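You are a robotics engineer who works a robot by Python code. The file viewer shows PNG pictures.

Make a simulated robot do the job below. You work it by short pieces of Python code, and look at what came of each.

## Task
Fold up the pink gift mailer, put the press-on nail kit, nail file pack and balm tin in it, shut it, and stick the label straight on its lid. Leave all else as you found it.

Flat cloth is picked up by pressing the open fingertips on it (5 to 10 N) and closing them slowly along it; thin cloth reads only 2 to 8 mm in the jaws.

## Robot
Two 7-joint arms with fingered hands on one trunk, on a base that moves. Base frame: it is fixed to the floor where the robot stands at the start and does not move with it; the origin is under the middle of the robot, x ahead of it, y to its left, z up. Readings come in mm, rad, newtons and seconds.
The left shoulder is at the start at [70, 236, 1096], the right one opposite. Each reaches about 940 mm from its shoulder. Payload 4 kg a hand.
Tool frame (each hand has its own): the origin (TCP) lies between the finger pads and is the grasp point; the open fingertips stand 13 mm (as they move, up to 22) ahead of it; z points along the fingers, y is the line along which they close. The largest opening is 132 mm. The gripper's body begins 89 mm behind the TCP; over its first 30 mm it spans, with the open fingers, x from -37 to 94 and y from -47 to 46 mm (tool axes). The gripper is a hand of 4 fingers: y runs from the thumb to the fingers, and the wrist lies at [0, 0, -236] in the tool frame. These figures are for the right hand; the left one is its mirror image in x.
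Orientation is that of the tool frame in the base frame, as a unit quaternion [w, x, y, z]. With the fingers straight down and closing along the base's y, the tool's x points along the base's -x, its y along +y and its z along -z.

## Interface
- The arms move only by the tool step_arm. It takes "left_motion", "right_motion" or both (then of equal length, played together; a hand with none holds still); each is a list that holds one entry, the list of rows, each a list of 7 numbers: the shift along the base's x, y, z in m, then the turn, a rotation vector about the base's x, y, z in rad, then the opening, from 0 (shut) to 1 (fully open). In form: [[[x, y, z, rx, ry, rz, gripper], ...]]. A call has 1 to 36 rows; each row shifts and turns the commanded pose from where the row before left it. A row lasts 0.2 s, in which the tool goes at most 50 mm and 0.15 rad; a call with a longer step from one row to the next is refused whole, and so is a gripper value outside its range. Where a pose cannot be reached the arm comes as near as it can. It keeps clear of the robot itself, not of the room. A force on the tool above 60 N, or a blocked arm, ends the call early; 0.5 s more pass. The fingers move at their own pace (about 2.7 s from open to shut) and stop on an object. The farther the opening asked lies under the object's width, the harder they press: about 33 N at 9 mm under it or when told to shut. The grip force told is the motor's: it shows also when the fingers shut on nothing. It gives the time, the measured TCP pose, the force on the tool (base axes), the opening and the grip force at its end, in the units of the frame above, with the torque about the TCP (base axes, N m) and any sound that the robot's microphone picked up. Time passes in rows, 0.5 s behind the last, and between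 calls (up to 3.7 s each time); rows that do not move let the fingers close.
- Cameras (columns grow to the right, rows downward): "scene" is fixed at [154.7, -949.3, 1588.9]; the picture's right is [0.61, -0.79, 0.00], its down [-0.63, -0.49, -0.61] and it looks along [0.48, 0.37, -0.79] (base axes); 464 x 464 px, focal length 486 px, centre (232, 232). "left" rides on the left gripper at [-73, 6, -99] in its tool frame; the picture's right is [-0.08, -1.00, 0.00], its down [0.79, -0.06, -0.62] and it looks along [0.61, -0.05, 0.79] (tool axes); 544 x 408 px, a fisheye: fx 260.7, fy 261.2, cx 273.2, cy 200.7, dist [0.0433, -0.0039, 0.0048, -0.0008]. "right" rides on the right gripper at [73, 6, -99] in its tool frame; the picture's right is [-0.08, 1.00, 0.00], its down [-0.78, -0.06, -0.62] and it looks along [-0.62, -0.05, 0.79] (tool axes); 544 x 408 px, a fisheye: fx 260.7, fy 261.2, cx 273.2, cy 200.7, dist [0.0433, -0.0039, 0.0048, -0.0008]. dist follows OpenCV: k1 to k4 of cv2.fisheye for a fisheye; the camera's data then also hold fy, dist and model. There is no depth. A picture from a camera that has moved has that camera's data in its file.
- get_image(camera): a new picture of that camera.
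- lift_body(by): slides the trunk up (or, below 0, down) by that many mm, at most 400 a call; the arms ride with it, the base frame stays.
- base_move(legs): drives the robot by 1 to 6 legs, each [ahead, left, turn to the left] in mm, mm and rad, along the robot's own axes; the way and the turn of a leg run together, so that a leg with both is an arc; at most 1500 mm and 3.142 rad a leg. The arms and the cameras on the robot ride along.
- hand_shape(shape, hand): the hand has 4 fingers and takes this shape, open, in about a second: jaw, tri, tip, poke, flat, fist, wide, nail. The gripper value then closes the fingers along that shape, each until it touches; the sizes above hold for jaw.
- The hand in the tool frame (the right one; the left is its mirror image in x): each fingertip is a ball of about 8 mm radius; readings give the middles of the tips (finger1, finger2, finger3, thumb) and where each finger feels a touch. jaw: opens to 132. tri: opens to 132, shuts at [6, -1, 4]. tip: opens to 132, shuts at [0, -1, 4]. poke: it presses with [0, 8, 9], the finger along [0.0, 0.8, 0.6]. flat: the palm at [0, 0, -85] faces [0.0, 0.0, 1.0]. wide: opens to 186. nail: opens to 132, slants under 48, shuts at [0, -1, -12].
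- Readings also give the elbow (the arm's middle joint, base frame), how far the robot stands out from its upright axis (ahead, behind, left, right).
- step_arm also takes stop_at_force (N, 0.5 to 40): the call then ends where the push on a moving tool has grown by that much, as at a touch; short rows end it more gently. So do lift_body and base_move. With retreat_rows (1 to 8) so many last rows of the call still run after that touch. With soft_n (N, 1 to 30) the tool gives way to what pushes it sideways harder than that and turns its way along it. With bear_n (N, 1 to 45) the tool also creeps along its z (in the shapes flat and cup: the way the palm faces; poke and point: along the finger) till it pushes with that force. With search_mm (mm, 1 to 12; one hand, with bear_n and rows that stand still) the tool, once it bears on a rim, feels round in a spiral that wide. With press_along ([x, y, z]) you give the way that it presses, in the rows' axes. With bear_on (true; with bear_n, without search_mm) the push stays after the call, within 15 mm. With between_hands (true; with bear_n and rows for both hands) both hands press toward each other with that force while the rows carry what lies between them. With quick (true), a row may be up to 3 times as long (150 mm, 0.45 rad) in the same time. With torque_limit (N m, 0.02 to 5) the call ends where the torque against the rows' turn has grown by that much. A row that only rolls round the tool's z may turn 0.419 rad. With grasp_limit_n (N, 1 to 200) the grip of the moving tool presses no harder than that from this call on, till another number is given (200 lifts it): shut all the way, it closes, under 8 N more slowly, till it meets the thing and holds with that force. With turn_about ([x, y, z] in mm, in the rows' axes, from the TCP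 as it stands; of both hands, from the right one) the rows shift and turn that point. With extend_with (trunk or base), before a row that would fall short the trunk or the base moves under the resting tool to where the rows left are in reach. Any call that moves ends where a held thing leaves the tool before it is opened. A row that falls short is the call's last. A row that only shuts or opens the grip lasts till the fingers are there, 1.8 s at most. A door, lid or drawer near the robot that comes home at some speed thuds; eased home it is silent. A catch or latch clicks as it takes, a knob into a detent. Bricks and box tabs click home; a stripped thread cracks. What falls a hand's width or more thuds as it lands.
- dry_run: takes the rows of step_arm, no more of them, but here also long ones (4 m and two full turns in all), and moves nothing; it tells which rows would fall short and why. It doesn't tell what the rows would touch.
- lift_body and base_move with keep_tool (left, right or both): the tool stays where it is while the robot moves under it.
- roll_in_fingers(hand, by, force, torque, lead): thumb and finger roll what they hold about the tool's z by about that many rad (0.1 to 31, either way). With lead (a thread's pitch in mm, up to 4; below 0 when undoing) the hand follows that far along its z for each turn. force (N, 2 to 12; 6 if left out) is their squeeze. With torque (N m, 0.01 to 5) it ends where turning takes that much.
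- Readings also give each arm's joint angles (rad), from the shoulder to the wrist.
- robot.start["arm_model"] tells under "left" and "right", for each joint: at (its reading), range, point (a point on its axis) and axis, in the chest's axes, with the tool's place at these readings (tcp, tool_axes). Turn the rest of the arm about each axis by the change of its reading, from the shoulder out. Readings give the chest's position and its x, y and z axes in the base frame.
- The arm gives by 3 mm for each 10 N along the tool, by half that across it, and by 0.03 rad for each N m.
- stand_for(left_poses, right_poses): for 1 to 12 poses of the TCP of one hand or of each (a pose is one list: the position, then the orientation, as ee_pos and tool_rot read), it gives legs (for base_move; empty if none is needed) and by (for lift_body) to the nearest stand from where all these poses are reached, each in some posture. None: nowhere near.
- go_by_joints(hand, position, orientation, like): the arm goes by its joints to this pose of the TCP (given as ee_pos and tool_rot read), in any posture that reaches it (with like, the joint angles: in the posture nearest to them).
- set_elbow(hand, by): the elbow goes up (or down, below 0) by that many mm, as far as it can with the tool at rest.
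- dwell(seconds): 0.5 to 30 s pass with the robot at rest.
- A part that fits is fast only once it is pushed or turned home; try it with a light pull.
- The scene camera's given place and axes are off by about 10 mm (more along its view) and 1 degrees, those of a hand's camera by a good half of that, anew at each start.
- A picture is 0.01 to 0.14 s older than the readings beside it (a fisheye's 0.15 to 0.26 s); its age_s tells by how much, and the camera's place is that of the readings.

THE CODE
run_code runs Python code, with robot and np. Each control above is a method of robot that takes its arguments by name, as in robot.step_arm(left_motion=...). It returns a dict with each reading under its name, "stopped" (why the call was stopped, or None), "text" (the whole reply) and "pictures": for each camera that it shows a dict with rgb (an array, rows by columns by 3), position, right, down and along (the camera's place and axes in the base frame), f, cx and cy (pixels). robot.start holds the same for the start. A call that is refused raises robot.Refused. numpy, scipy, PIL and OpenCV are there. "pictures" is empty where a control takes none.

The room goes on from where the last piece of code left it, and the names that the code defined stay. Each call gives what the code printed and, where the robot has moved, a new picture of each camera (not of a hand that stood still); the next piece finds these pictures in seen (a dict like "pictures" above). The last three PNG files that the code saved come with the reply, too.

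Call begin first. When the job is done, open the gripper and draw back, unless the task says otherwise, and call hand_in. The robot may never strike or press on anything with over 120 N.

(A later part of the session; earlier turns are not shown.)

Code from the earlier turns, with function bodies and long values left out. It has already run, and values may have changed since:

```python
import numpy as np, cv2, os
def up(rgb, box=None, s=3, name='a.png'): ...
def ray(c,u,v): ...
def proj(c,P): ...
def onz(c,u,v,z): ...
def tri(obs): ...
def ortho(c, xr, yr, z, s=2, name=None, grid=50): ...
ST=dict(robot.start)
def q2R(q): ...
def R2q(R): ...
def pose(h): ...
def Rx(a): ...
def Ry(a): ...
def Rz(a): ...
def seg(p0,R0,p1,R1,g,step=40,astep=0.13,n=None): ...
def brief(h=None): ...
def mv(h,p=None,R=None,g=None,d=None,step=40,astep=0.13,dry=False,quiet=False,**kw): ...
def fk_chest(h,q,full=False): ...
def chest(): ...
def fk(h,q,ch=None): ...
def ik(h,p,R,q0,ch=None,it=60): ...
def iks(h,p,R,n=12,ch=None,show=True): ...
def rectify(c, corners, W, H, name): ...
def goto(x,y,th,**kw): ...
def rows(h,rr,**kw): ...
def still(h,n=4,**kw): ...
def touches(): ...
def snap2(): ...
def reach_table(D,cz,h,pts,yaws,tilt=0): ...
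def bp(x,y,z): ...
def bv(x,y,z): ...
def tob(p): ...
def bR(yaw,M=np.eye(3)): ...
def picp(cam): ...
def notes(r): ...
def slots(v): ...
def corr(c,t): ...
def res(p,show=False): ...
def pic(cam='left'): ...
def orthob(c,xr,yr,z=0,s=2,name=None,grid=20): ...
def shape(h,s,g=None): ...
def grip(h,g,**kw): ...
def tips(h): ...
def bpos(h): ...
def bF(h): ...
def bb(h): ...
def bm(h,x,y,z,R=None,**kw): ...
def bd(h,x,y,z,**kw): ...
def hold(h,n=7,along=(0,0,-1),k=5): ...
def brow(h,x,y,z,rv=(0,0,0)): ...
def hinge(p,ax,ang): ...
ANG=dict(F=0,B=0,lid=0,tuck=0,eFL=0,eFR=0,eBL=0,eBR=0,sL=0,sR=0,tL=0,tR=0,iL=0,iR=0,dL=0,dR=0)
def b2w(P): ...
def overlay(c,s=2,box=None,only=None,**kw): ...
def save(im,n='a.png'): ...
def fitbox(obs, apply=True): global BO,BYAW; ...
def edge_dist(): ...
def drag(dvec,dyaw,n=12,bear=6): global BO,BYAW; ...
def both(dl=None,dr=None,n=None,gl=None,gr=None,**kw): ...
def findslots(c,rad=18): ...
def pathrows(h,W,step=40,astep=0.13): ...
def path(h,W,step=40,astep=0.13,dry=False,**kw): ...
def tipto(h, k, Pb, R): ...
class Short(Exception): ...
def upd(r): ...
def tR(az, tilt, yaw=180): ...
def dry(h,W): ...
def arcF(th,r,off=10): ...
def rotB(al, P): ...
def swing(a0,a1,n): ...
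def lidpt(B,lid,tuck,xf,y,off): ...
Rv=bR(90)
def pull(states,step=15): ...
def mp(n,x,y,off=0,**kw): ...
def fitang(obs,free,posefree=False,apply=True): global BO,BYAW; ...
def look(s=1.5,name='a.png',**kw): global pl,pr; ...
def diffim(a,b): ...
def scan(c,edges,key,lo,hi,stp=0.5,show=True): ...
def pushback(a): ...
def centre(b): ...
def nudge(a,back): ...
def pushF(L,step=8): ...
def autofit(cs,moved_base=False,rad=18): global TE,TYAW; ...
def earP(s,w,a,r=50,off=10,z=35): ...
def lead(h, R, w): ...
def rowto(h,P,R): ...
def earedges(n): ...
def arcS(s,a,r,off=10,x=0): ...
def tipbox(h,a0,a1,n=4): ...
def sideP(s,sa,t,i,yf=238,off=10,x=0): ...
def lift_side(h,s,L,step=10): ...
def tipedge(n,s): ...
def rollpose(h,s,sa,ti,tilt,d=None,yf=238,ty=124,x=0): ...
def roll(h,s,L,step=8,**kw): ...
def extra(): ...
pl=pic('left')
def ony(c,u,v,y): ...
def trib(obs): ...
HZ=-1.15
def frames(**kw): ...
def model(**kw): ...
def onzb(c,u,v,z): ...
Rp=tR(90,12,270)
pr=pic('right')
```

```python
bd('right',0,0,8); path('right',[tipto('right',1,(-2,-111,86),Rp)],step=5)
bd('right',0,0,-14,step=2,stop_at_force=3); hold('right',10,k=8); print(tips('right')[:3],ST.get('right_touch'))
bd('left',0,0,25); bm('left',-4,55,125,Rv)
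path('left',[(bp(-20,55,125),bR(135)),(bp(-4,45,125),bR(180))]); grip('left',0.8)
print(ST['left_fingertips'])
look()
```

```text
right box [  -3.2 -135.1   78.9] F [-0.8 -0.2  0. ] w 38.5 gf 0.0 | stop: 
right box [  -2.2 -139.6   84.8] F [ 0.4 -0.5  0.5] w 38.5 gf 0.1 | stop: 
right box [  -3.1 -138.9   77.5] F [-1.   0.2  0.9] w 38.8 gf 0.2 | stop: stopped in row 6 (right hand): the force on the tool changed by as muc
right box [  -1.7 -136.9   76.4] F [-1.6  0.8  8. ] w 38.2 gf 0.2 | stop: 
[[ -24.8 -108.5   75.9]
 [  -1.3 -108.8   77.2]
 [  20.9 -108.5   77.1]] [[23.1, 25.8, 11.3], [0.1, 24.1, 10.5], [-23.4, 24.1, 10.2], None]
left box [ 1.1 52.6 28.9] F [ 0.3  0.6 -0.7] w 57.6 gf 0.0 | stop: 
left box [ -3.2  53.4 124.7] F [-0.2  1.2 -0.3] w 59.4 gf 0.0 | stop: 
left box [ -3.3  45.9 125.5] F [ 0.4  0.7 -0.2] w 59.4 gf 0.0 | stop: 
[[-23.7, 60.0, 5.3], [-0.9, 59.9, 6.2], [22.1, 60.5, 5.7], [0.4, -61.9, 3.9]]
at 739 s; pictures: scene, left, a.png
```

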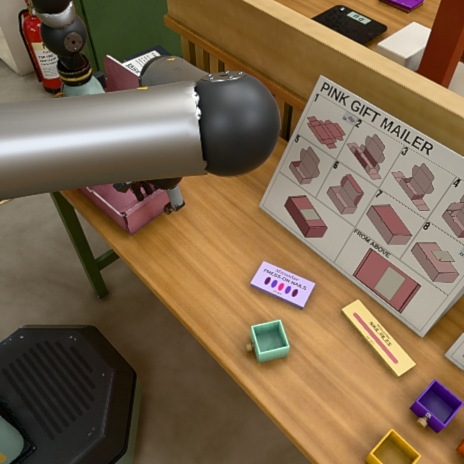

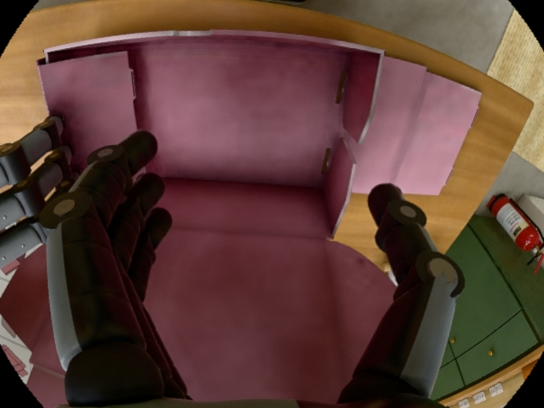

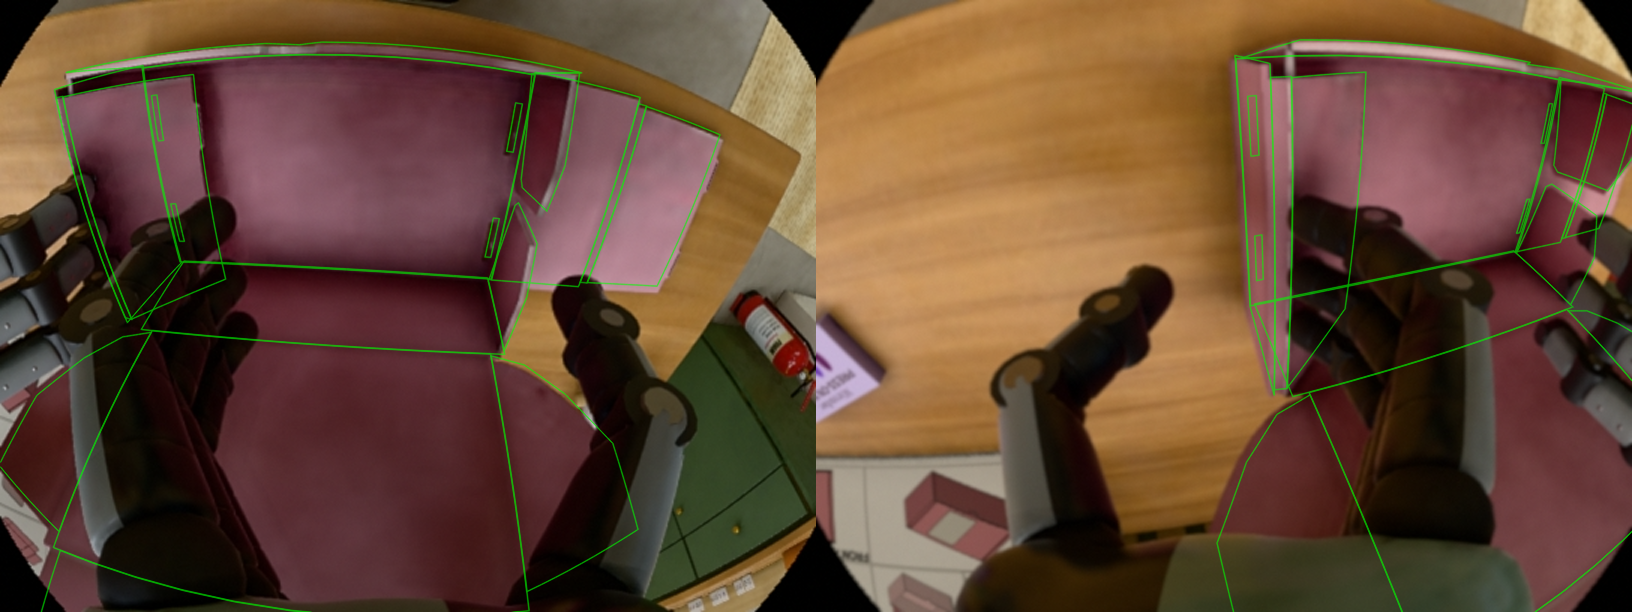

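```python
Rl=bR(180)
path('left',[(bp(-1,22,90),Rl),(bp(-1,22,17),Rl)],step=12,stop_at_force=3)
path('left',[(bp(-1,-5,17),Rl)],step=6,stop_at_force=6); grip('left',0.95); bb('right')
def both_log(): print('L f',tips('left')[:3,1].mean().round(1),tips('left')[:3,2].mean().round(1),bF('left'),'| R f',tips('right')[:3].mean(0).round(1),bF('right'))
for i in range(8):
    rows('left',[brow('left',0,-2,0)]*2+[brow('left',0,0,0)]*3); both_log()
    if bF('left')[1]>3.5: break
look()
```

```text
left box [-0.1 21.9 17.2] F [-0.2 -0.1  0.6] w 104.7 gf 0.1 | stop: 
left box [-0.8 -4.6 15.5] F [-0.   0.5 -0.3] w 105.8 gf 0.0 | stop: 
right box [  -1.7 -137.8   61.3] F [0.5 1.5 3.8] w 38.7 gf 0.1 | stop: 
L f -78.9 12.1 [0.1 0.1 0.2] | R f [  -1.6 -112.    57.1] [-0.2  0.5  0.8]
L f -84.5 11.0 [0.1 0.3 0. ] | R f [  -1.6 -112.1   56.9] [0.1 0.1 0.2]
L f -88.3 11.3 [ 0.2 -0.1 -0.3] | R f [  -1.8 -112.6   56.5] [-0.1 -0.2  0.2]
L f -92.2 10.7 [ 0.4 -0.2 -0.1] | R f [  -1.8 -112.6   56.4] [-0.3  0.3 -0.1]
L f -95.1 12.1 [-0.2  0.2 -0.5] | R f [  -1.8 -112.7   56.5] [-0.1 -0.3  0. ]
L f -98.1 11.2 [-0.3  4.1 -2.2] | R f [  -0.2 -113.6   58.1] [ 0.4 -3.7  2. ]
at 755 s; pictures: scene, right, left, a.png
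```

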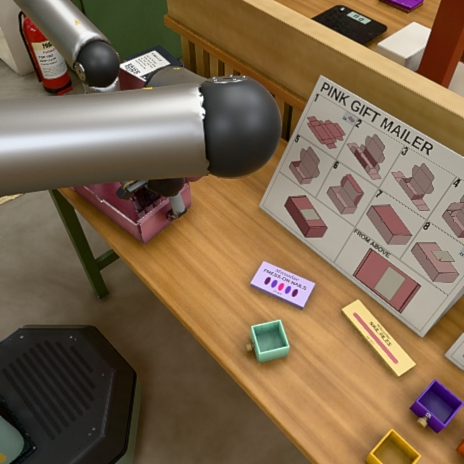

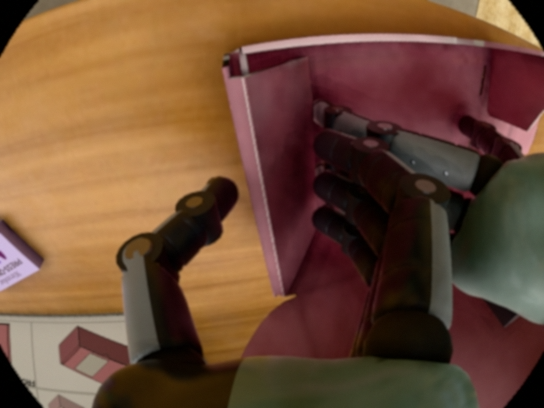

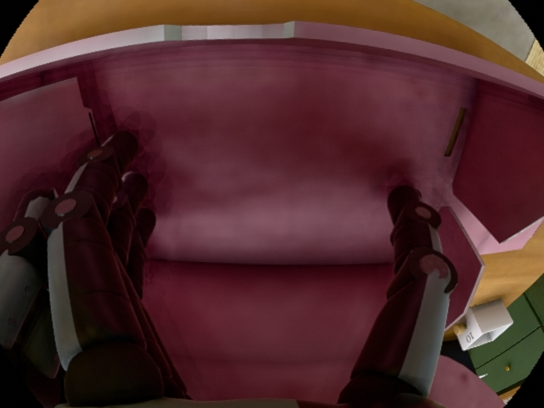

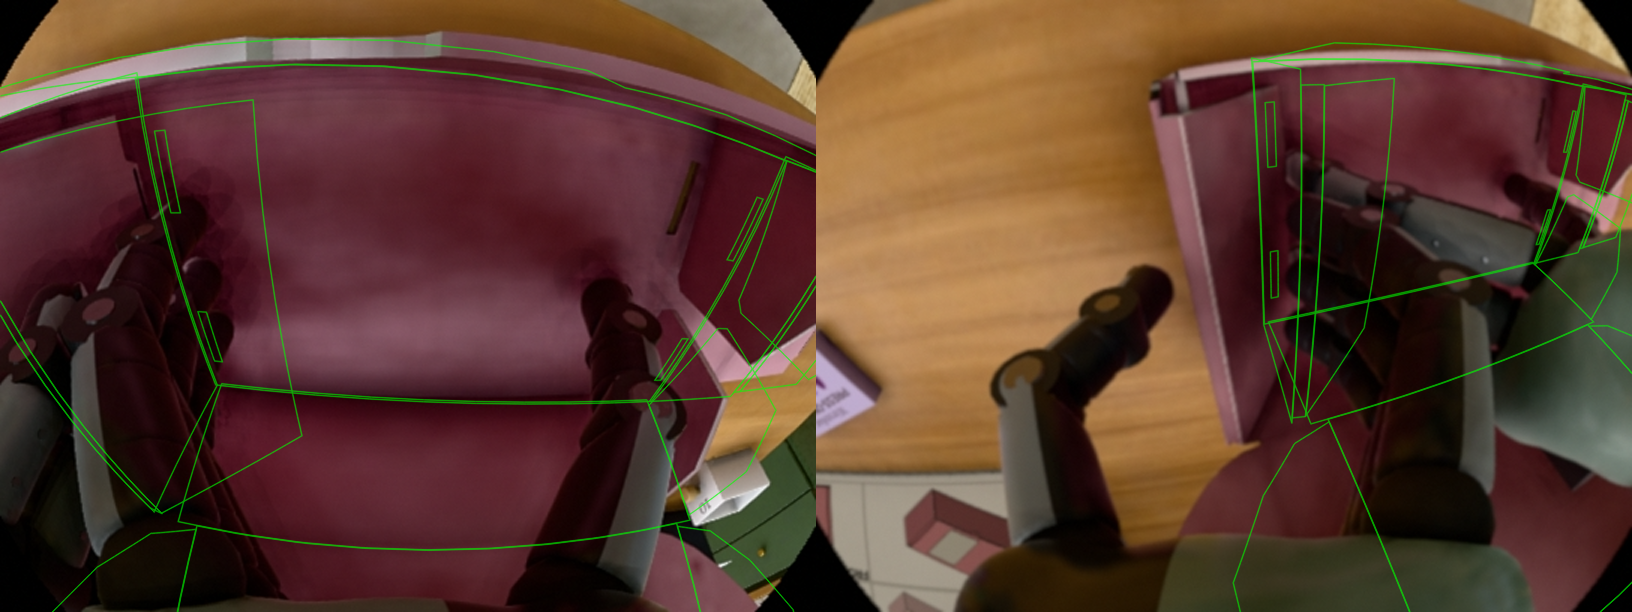

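```python
bd('left',0,14,0); bd('right',0,0,60,step=10)
BO=bp(0,-31,0)
bd('left',0,0,-12,step=3,stop_at_force=3); hold('left',15,k=8)
bd('right',0,-30,0)
look(s=1.6)
```

```text
left box [ -1.4 -14.   18.8] F [ 0.5 -0.2  0.1] w 126.2 gf 0.0 | stop: 
right box [  -0.9 -139.9  116.6] F [ 0.3  0.3 -0.1] w 39.0 gf 0.2 | stop: 
left box [-1.6 14.4 12.2] F [0.1 0.2 2.3] w 125.2 gf 0.0 | stop: stopped in row 4 (left hand): the force on the tool changed by as much
left box [-1.3 15.2 11.3] F [-0.2  1.2 13.3] w 125.2 gf 0.0 | stop: 
right box [  -1.5 -136.6  115.7] F [-0.1  0.8  0.3] w 39.0 gf 0.1 | stop:
at 761 s; pictures: scene, right, left, a.png
```

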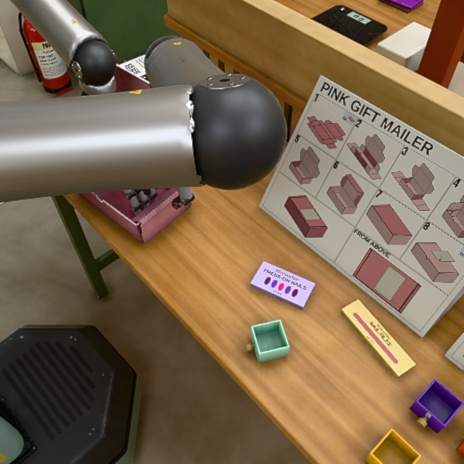

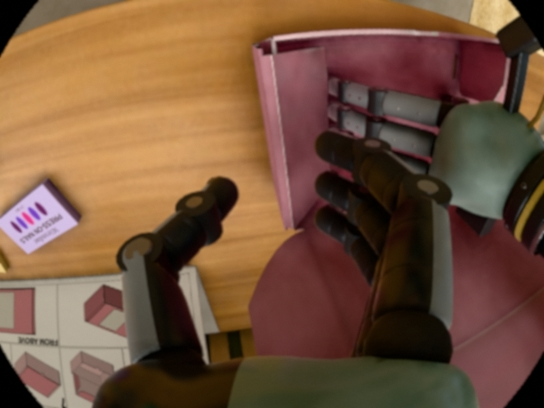

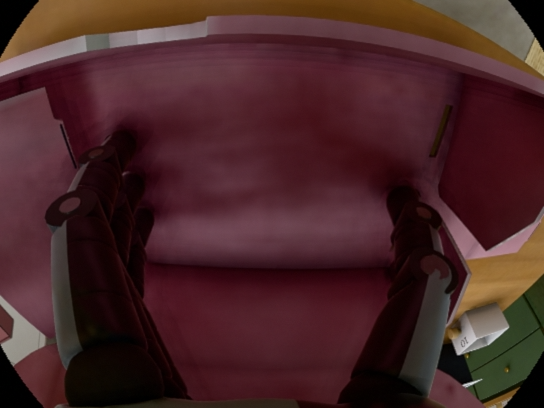

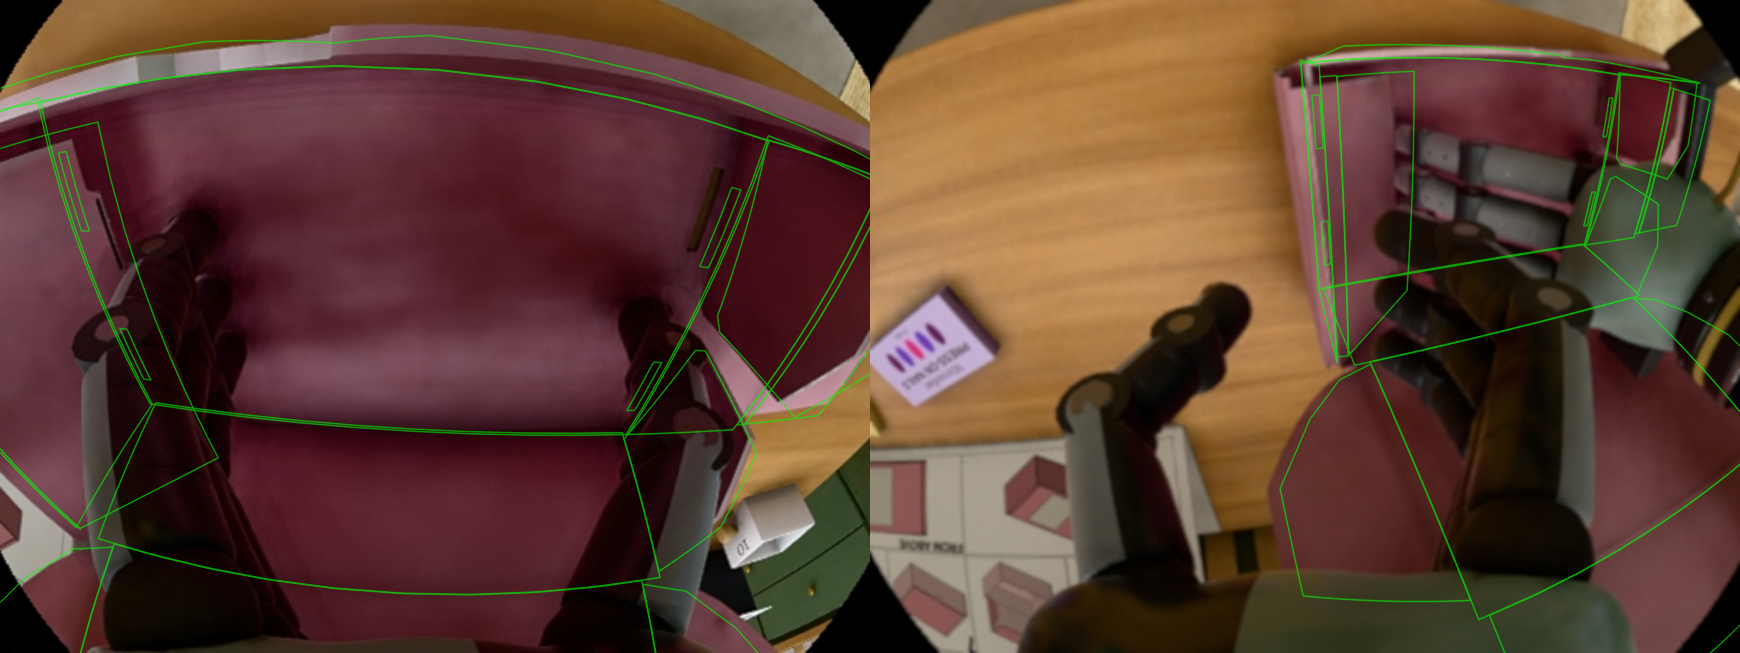

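```python
fitang([(pl,441,131,'base',-36.4,106.8),(pl,45,88,'iR',-63,-253.4),(pl,207,25,'F',-137,11),(pl,86,43,'F',-137,-11),(pl,146,262,'base',68.5,-95),(pr,254,46,'sR',-70,-182),(pr,286,229,'sR',70,-182),(pr,273,38,'F',-137,-110.5),(pr,326,48,'iR',-63,-253.4)][:4]+[(pr,254,46,'sR',-70,-182),(pr,286,229,'sR',70,-182),(pr,273,38,'F',-137,-110.5),(pr,326,48,'iR',-63,-253.4)],['F','sR','iR'],posefree=True)
print(edge_dist()); print(onzb(pr,282,130,70),onzb(pr,267,130,70),onzb(pr,274,55,70),onzb(pr,292,228,70))
look(s=1.6); print(tips('left'))
```

```text
{'F': np.float64(84.4), 'sR': np.float64(81.5), 'iR': np.float64(52.9)} [ 585.2 -319.3   -3.4] res [-0.4  1.1 -4.8 -2.8 -0.   0.3 -2.8 -0.6  5.9  4.1 -2.1  2.1  8.   0.7
 -0.1 -0.7]
102.16843457504606
[ -19.7 -116.6   70. ] [ -21.6 -126.1   70. ] [ -66.4 -116.2   70. ] [  65.6 -116.8   70. ]
[[-26.  -48.9   6.1]
 [ -2.6 -50.1   7.4]
 [ 20.3 -50.5   6.3]
 [  3.7  93.3   7.2]]
at 761 s; pictures: a.png
```

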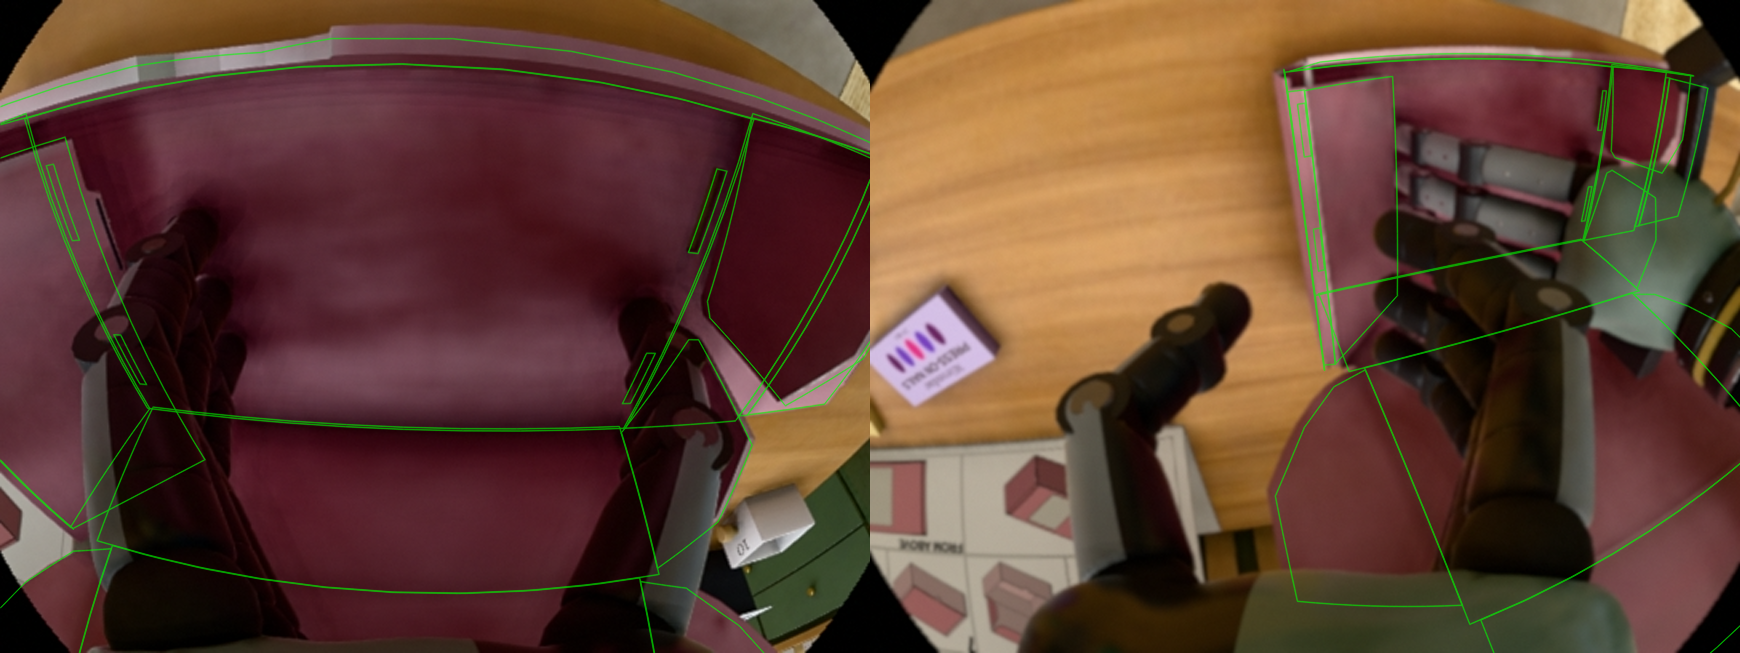

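```python
Rp=tR(90,60,270)
path('right',[(bp(-1,-175,115),tR(90,30,270))]); grip('right',0.12); print(ST['right_fingertips'])
path('right',[tipto('right',1,(0,-135,92),Rp)]); path('right',[tipto('right',1,(0,-125,85),Rp)],step=5)
for i in range(7):
    rows('right',[brow('right',0,2,0)]+[brow('right',0,0,0)]*3); print(tips('right')[1],tips('right')[3],bF('right'))
    if bF('right')[1]<-3: break
pr=pic('right'); up(pr['rgb'],(170,0,420,300),3.5)
```

```text
right box [  -1.7 -176.1  115.2] F [-0.2 -0.   0.5] w 39.0 gf 0.1 | stop: 
[[23.1, 14.7, 5.4], [-0.1, 14.1, 5.1], [-23.3, 16.3, 5.5], [0.1, -15.4, 2.1]]
right box [   1.9 -147.6   82.7] F [-0.   0.5  0.4] w 16.2 gf 0.0 | stop: 
right box [  -0.5 -136.6   76.1] F [-0.4  0.7  0.9] w 16.2 gf 0.0 | stop: 
[  -2.3 -121.6   85.8] [  -2.3 -138.3   58.5] [-0.2 -0.1 -0. ]
[  -1.9 -121.2   87.1] [  -1.9 -137.9   59.8] [ 0.1 -0.2  0.2]
[  -1.3 -118.4   86. ] [  -1.4 -135.1   58.7] [ 0.4 -0.3 -0. ]
[  -2.1 -116.6   86.5] [  -2.1 -133.3   59.2] [ 0.  -0.4 -0.1]
[  -1.9 -114.9   86.3] [  -1.9 -131.6   59. ] [ 0.   0.3 -0. ]
[  -0.9 -113.2   84.9] [  -0.9 -129.9   57.6] [-0.1  0.2  0.1]
[  -1.4 -112.2   86. ] [  -1.5 -128.9   58.7] [-0.1  0.4 -0.4]
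at 774 s; pictures: scene, right, a.png
```

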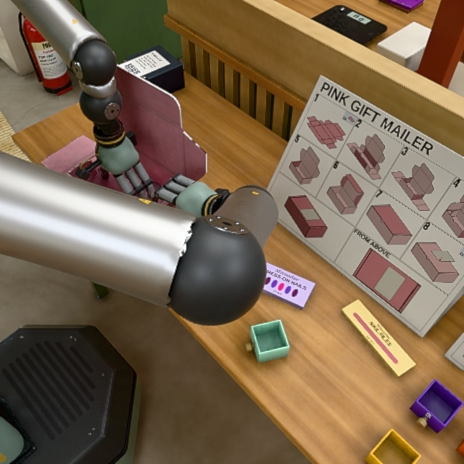

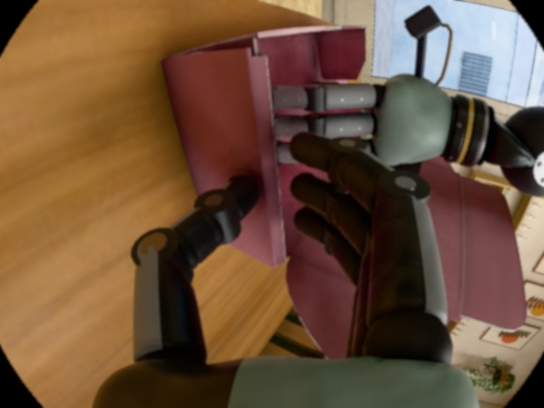

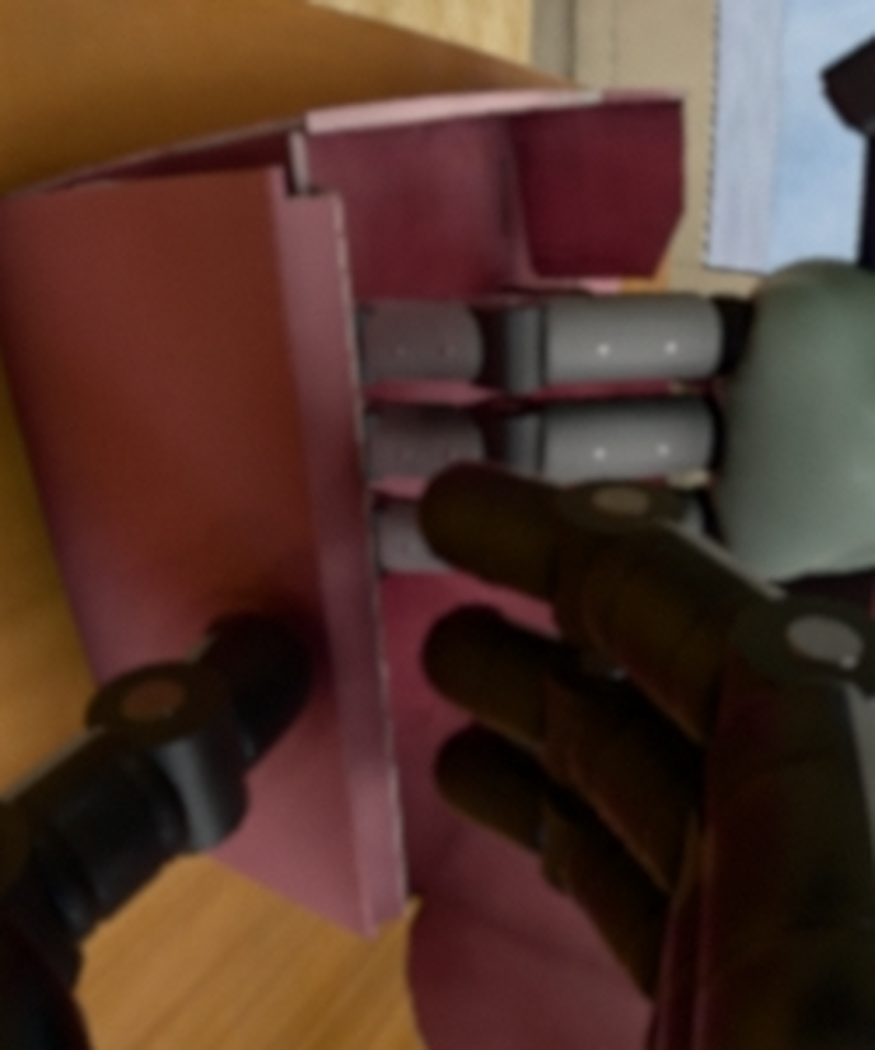

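```python
cl=pic('left'); cr=pic('right'); cs=pic('scene')
up(cl['rgb'],s=2,name='a.png'); up(cr['rgb'],s=2,name='b.png'); up(cs['rgb'],s=2,name='c.png')
print(tips('left')); print(tips('right')); bb('left'); bb('right')
```

```text
[[-26.3 -49.1   7. ]
 [ -2.5 -49.8   6.9]
 [ 20.4 -50.3   6.9]
 [  2.4  93.3   7.2]]
[[ -24.  -111.1   87.4]
 [  -1.4 -112.2   86. ]
 [  22.3 -111.5   87.5]
 [  -1.5 -128.9   58.7]]
left box [-0.2 21.1 11.5] F [ 0.3  1.8 15.5] w 125.5 gf 0.1 | stop: 
right box [  -1.1 -124.3   76.2] F [-0.1  0.4 -0.4] w 16.2 gf 0.1 | stop:
at 774 s; pictures: a.png, b.png, c.png
```

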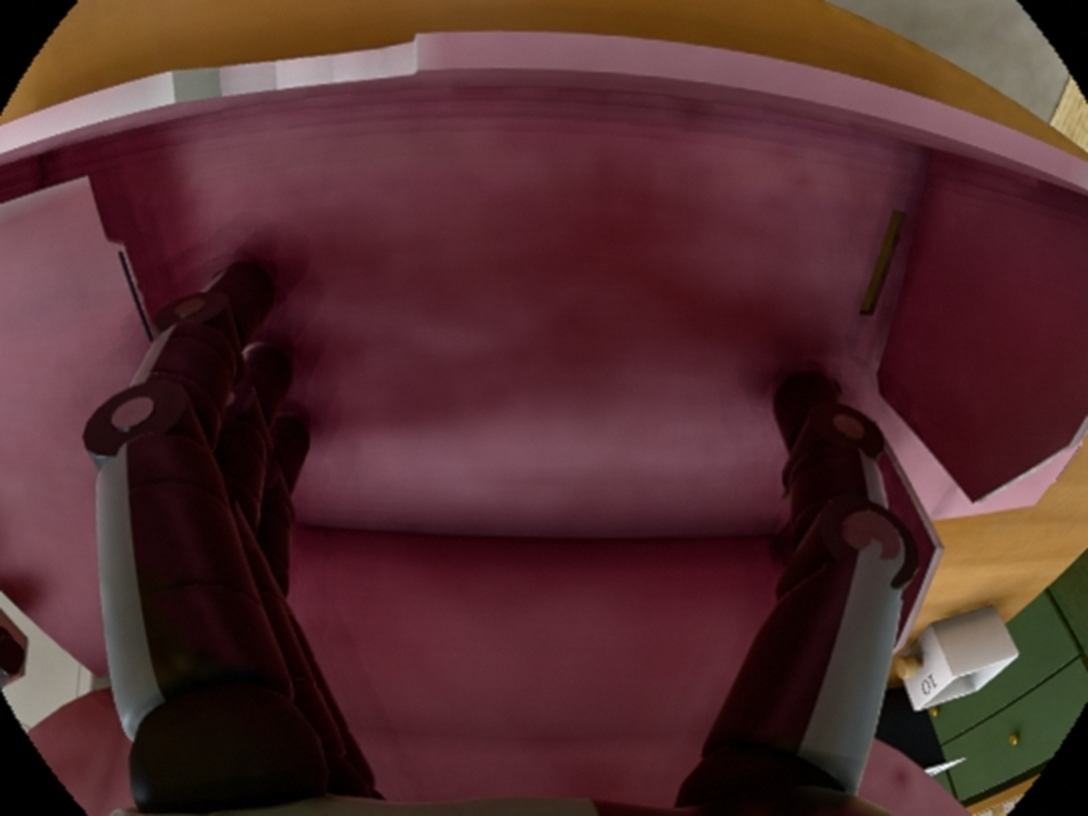

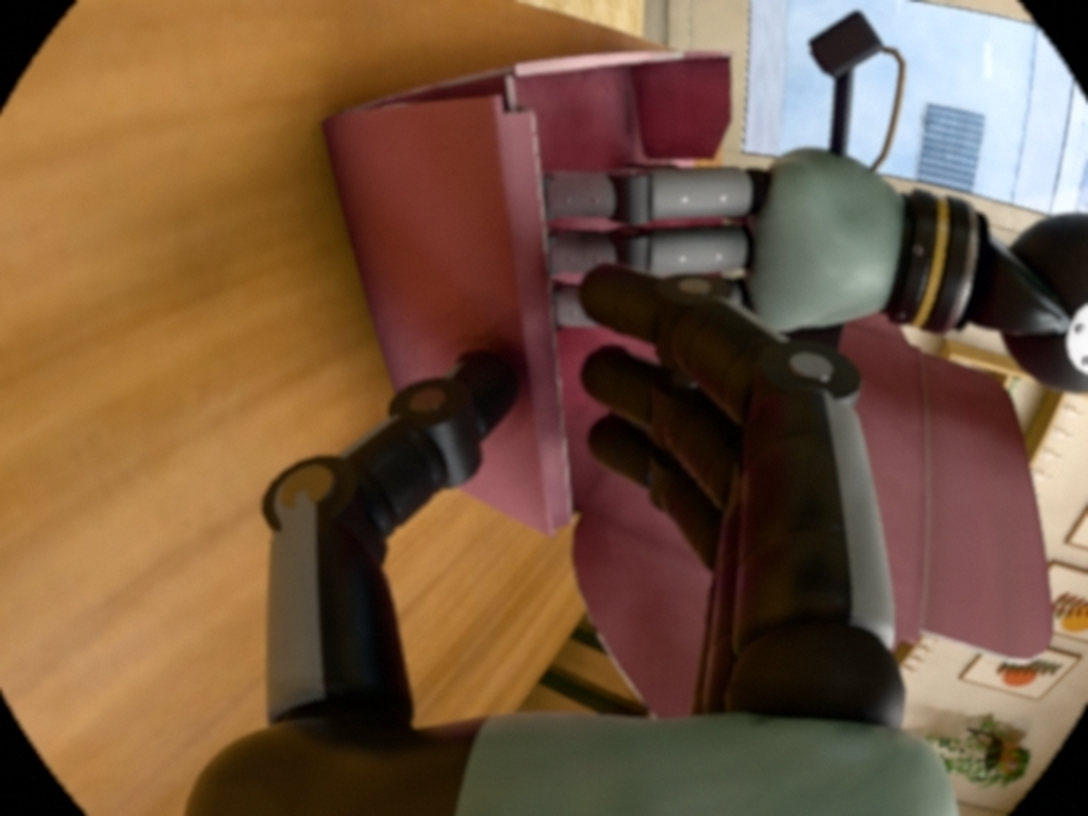

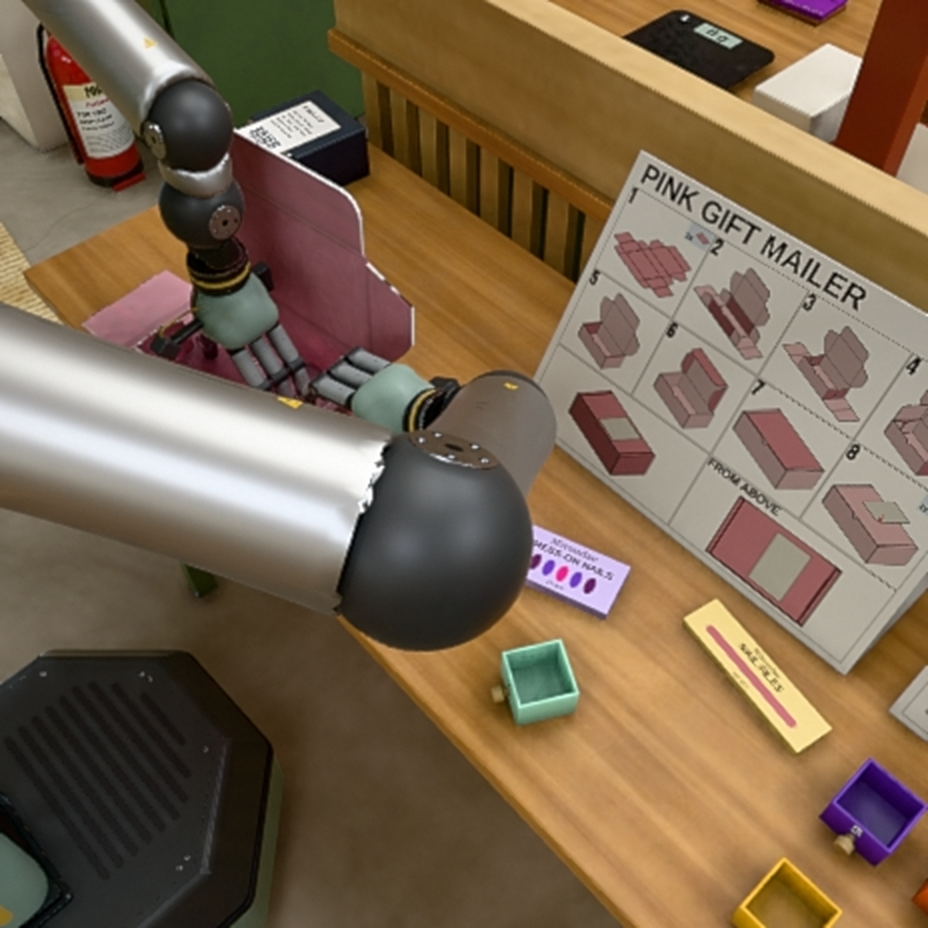

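```python
grip('right',0.09); still('right',3); print(tips('right'))
r=bd('right',0,0,-12,step=2,stop_at_force=3); still('right',3); bb('right'); print(tips('right'),ST.get('right_touch'))
look(1.5)
```

```text
[[ -24.1 -112.    86.1]
 [  -1.  -112.6   85.1]
 [  21.9 -113.    85.5]
 [  -0.9 -128.7   60.2]]
right box [  -0.  -120.6   69. ] F [0.4 0.  0.8] w 12.3 gf 0.1 | stop: stopped in row 6 (right hand): the force on the tool changed by as muc
right box [  -0.  -120.7   69.4] F [-0.1  0.1  1.5] w 10.7 gf 0.0 | stop: 
[[ -23.  -108.3   79.4]
 [  -0.3 -108.7   78.4]
 [  24.2 -109.    78. ]
 [   0.1 -125.    53.5]] [[22.4, 7.3, 6.8], [-0.3, 6.8, 7.6], [-22.3, 6.7, 8.4], None]
at 779 s; pictures: scene, right, a.png
```

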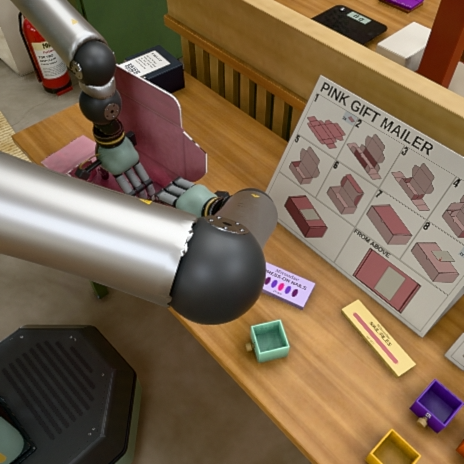

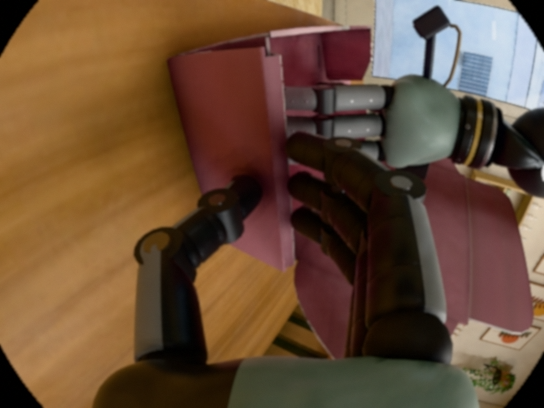

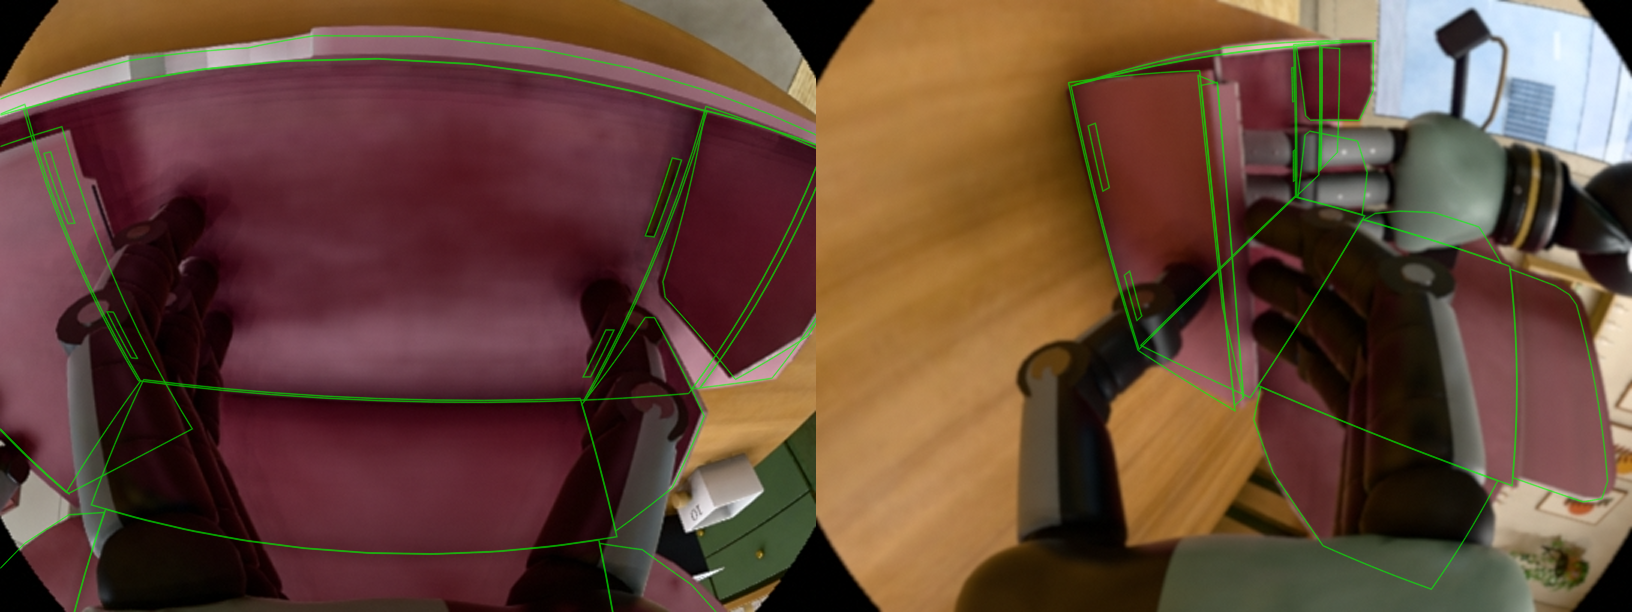

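```python
def touches(h):
    p,R=pose(h)
    for k,t in enumerate(ST.get(h+'_touch') or []):
        if t is not None:
            P=tob(p+R@np.array(t)); c=tips(h)[k]; print(h,k,'touch',P.round(1),'dir',((P-c)/np.linalg.norm(P-c)).round(2),'r',np.linalg.norm(P-c).round(1))
touches('right'); touches('left')
print(ST['text'])
up(pr['rgb'],box=(150,20,400,300),s=4,name='a.png')
```

```text
right 0 touch [ -22.4 -111.    72.3] dir [ 0.08 -0.36 -0.93] r 7.6
right 1 touch [   0.3 -110.7   71.4] dir [ 0.09 -0.28 -0.96] r 7.3
right 2 touch [  22.4 -110.2   70.9] dir [-0.25 -0.17 -0.95] r 7.4
left 0 touch [-25.7 -48.8  -0.9] dir [ 0.04 -0.03 -1.  ] r 7.6
left 1 touch [ -2.3 -49.8  -0.3] dir [ 0.18 -0.07 -0.98] r 7.5
left 2 touch [ 19.  -56.    0.6] dir [-0.22 -0.72 -0.65] r 6.9
left 3 touch [ 1.5 97.4 -0.2] dir [-0.03  0.57 -0.82] r 8.2
time: 778.8
left_ee_pos: [586.3, -298.1, 794.6]
left_tool_rot: [0.002, 0.999, -0.048, 0.003]
left_force: [1.5, 2.4, 14.8]
left_mean force: [0.59, 1.27, 15.44]
left_still pressing with: 15
left_ft_torque: [-0.39, -0.11, 0.01]
left_width: 126.0
left_gripper_force: 0.0
left_shape: jaw
left_fingertips: [[-23.3, 70.7, 5.0], [-0.9, 70.6, 4.9], [23.2, 71.4, 6.9], [-0.8, -71.5, 4.8]]
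left_touch: [[-23.0, 70.9, 12.6], [0.4, 71.0, 12.2], [21.9, 76.4, 11.4], [-1.2, -76.2, 11.5]]
left_joint angles: [1.497, 0.045, -2.054, 1.625, -1.084, -0.106, 1.616]
left_elbow: [610.0, -45.9, 1240.4]
right_ee_pos: [578.0, -439.8, 852.4]
right_tool_rot: [0.016, 0.029, 0.867, 0.497]
right_force: [-0.1, 0.0, 3.1]
right_mean force: [-0.1, 0.12, 1.5]
right_ft_torque: [-0.01, -0.02, 0.02]
right_width: 10.7
right_gripper_force: 0.0
right_shape: jaw
right_fingertips: [[23.1, 14.8, 5.5], [0.4, 13.8, 5.8], [-24.1, 13.5, 5.9], [-0.2, -15.9, 4.3]]
right_touch: [[22.4, 7.3, 6.8], [-0.3, 6.8, 7.6], [-22.3, 6.7, 8.4], -]
right_joint angles: [1.26, 1.089, -1.976, 1.691, -0.358, 0.689, 0.63]
right_elbow: [330.2, -769.8, 1212.6]
right joints allow a turn about the tool's z of: [2.618, -3.84]
trunk travel left (down, up): [-762.0, 178.0]
robot x, y, heading: [165.1, -210.6, -0.139]
stands out: [513.0, 288.0, 305.0, 608.0]
chest position: [166.7, -213.2, 1283.3]
chest axes: [[0.9903, -0.1389, -0.0021], [0.1389, 0.9903, 0.0013], [0.0019, -0.0016, 1.0]]
at 779 s; pictures: a.png
```

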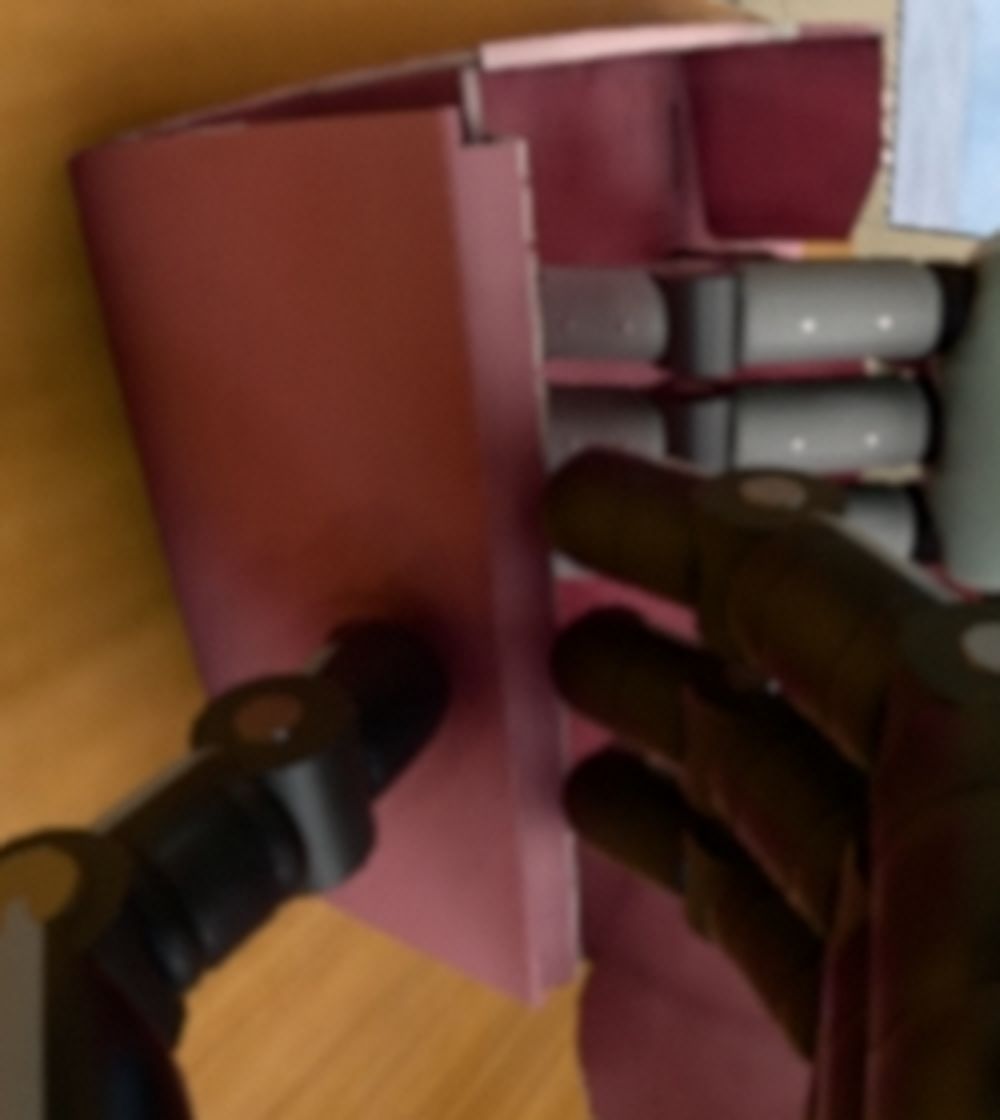

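```python
hold('right',10,k=8); touches('right'); print(tips('right'))
pl2=pic('left'); pr2=pic('right')
a=cv2.resize(pl['rgb'][40:340,0:200],None,fx=3,fy=3,interpolation=cv2.INTER_CUBIC); b=cv2.resize(pl2['rgb'][40:340,0:200],None,fx=3,fy=3,interpolation=cv2.INTER_CUBIC); c=cv2.resize(pr2['rgb'][20:320,150:350],None,fx=3,fy=3,interpolation=cv2.INTER_CUBIC)
save(np.hstack([a,b,c]))
```

```text
right box [   0.1 -122.    66.7] F [-0.2 -0.1  8.2] w 10.7 gf 0.0 | stop: 
right 0 touch [ -22.5 -112.    70.8] dir [ 0.17 -0.46 -0.87] r 6.4
right 1 touch [  -0.2 -111.2   71. ] dir [-0.06 -0.33 -0.94] r 5.9
right 2 touch [  23.3 -112.    71.6] dir [-0.05 -0.37 -0.93] r 6.2
right 3 touch [   0.1 -118.4   52.1] dir [-0.03  0.99  0.16] r 7.9
[[ -23.6 -109.1   76.3]
 [   0.1 -109.2   76.5]
 [  23.6 -109.7   77.3]
 [   0.3 -126.2   50.8]]
at 781 s; pictures: scene, a.png
```

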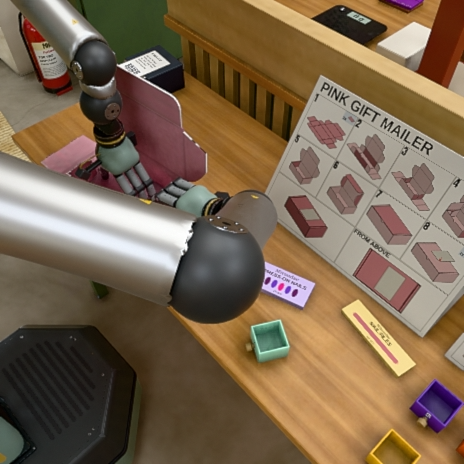

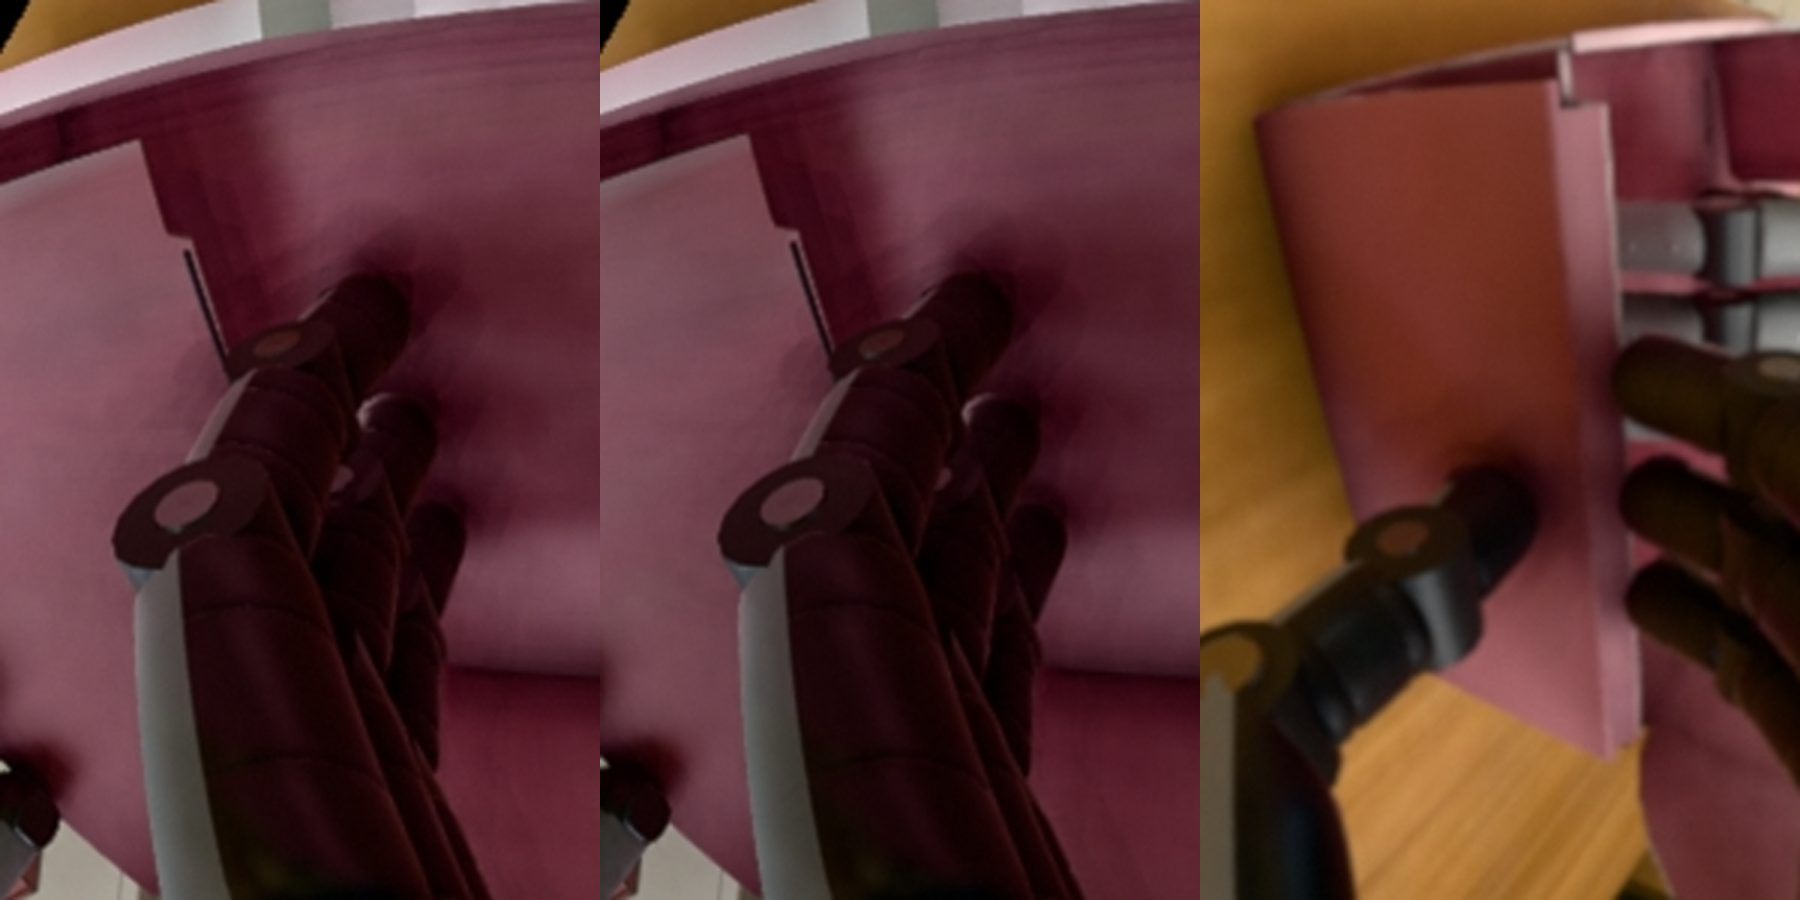

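```python
def snap(n='a.png'):
    global pl,pr
    pl=pic('left'); pr=pic('right')
    save(np.hstack([cv2.resize(pl['rgb'][40:340,0:280],None,fx=3,fy=3,interpolation=cv2.INTER_CUBIC),cv2.resize(pr['rgb'][20:320,130:400],None,fx=3,fy=3,interpolation=cv2.INTER_CUBIC)]),n)
bm('left',0,21,15.5,R=bR(180)); still('left',3); bb('left'); bb('right')
for y in (5,-5,-12,-18,-22):
    r=bm('left',0,y,15.5,R=bR(180),step=4,stop_at_force=4,quiet=True); still('left',3); print(y,'L f2',tips('left')[1],bF('left'),'R',bpos('right'),bF('right'),r['stopped'])
    if r['stopped']: break
touches('left'); touches('right'); snap()
```

```text
left box [-1.  23.1 12.9] F [-1.1 -1.1  4.5] w 125.1 gf 0.1 | stop: 
left box [-0.9 23.  12.9] F [-0.5 -0.4  4.6] w 126.0 gf 0.0 | stop: 
right box [  -0.  -122.1   67.1] F [-0.3  1.5  9.8] w 11.3 gf 0.1 | stop: 
Traceback (most recent call last):
  File "code105", line 8, in <module>
    r=bm('left',0,y,15.5,R=bR(180),step=4,stop_at_force=4,quiet=True); still('left',3); print(y,'L f2',tips('left')[1],bF('left'),'R',bpos('right'),bF('right'),r['stopped'])
  File "code24", line 14, in bm
    r=mv(h,bp(x,y,z),R,quiet=True,**kw); bb(h); return r
TypeError: mv() got multiple values for keyword argument 'quiet'
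at 783 s; pictures: scene
```

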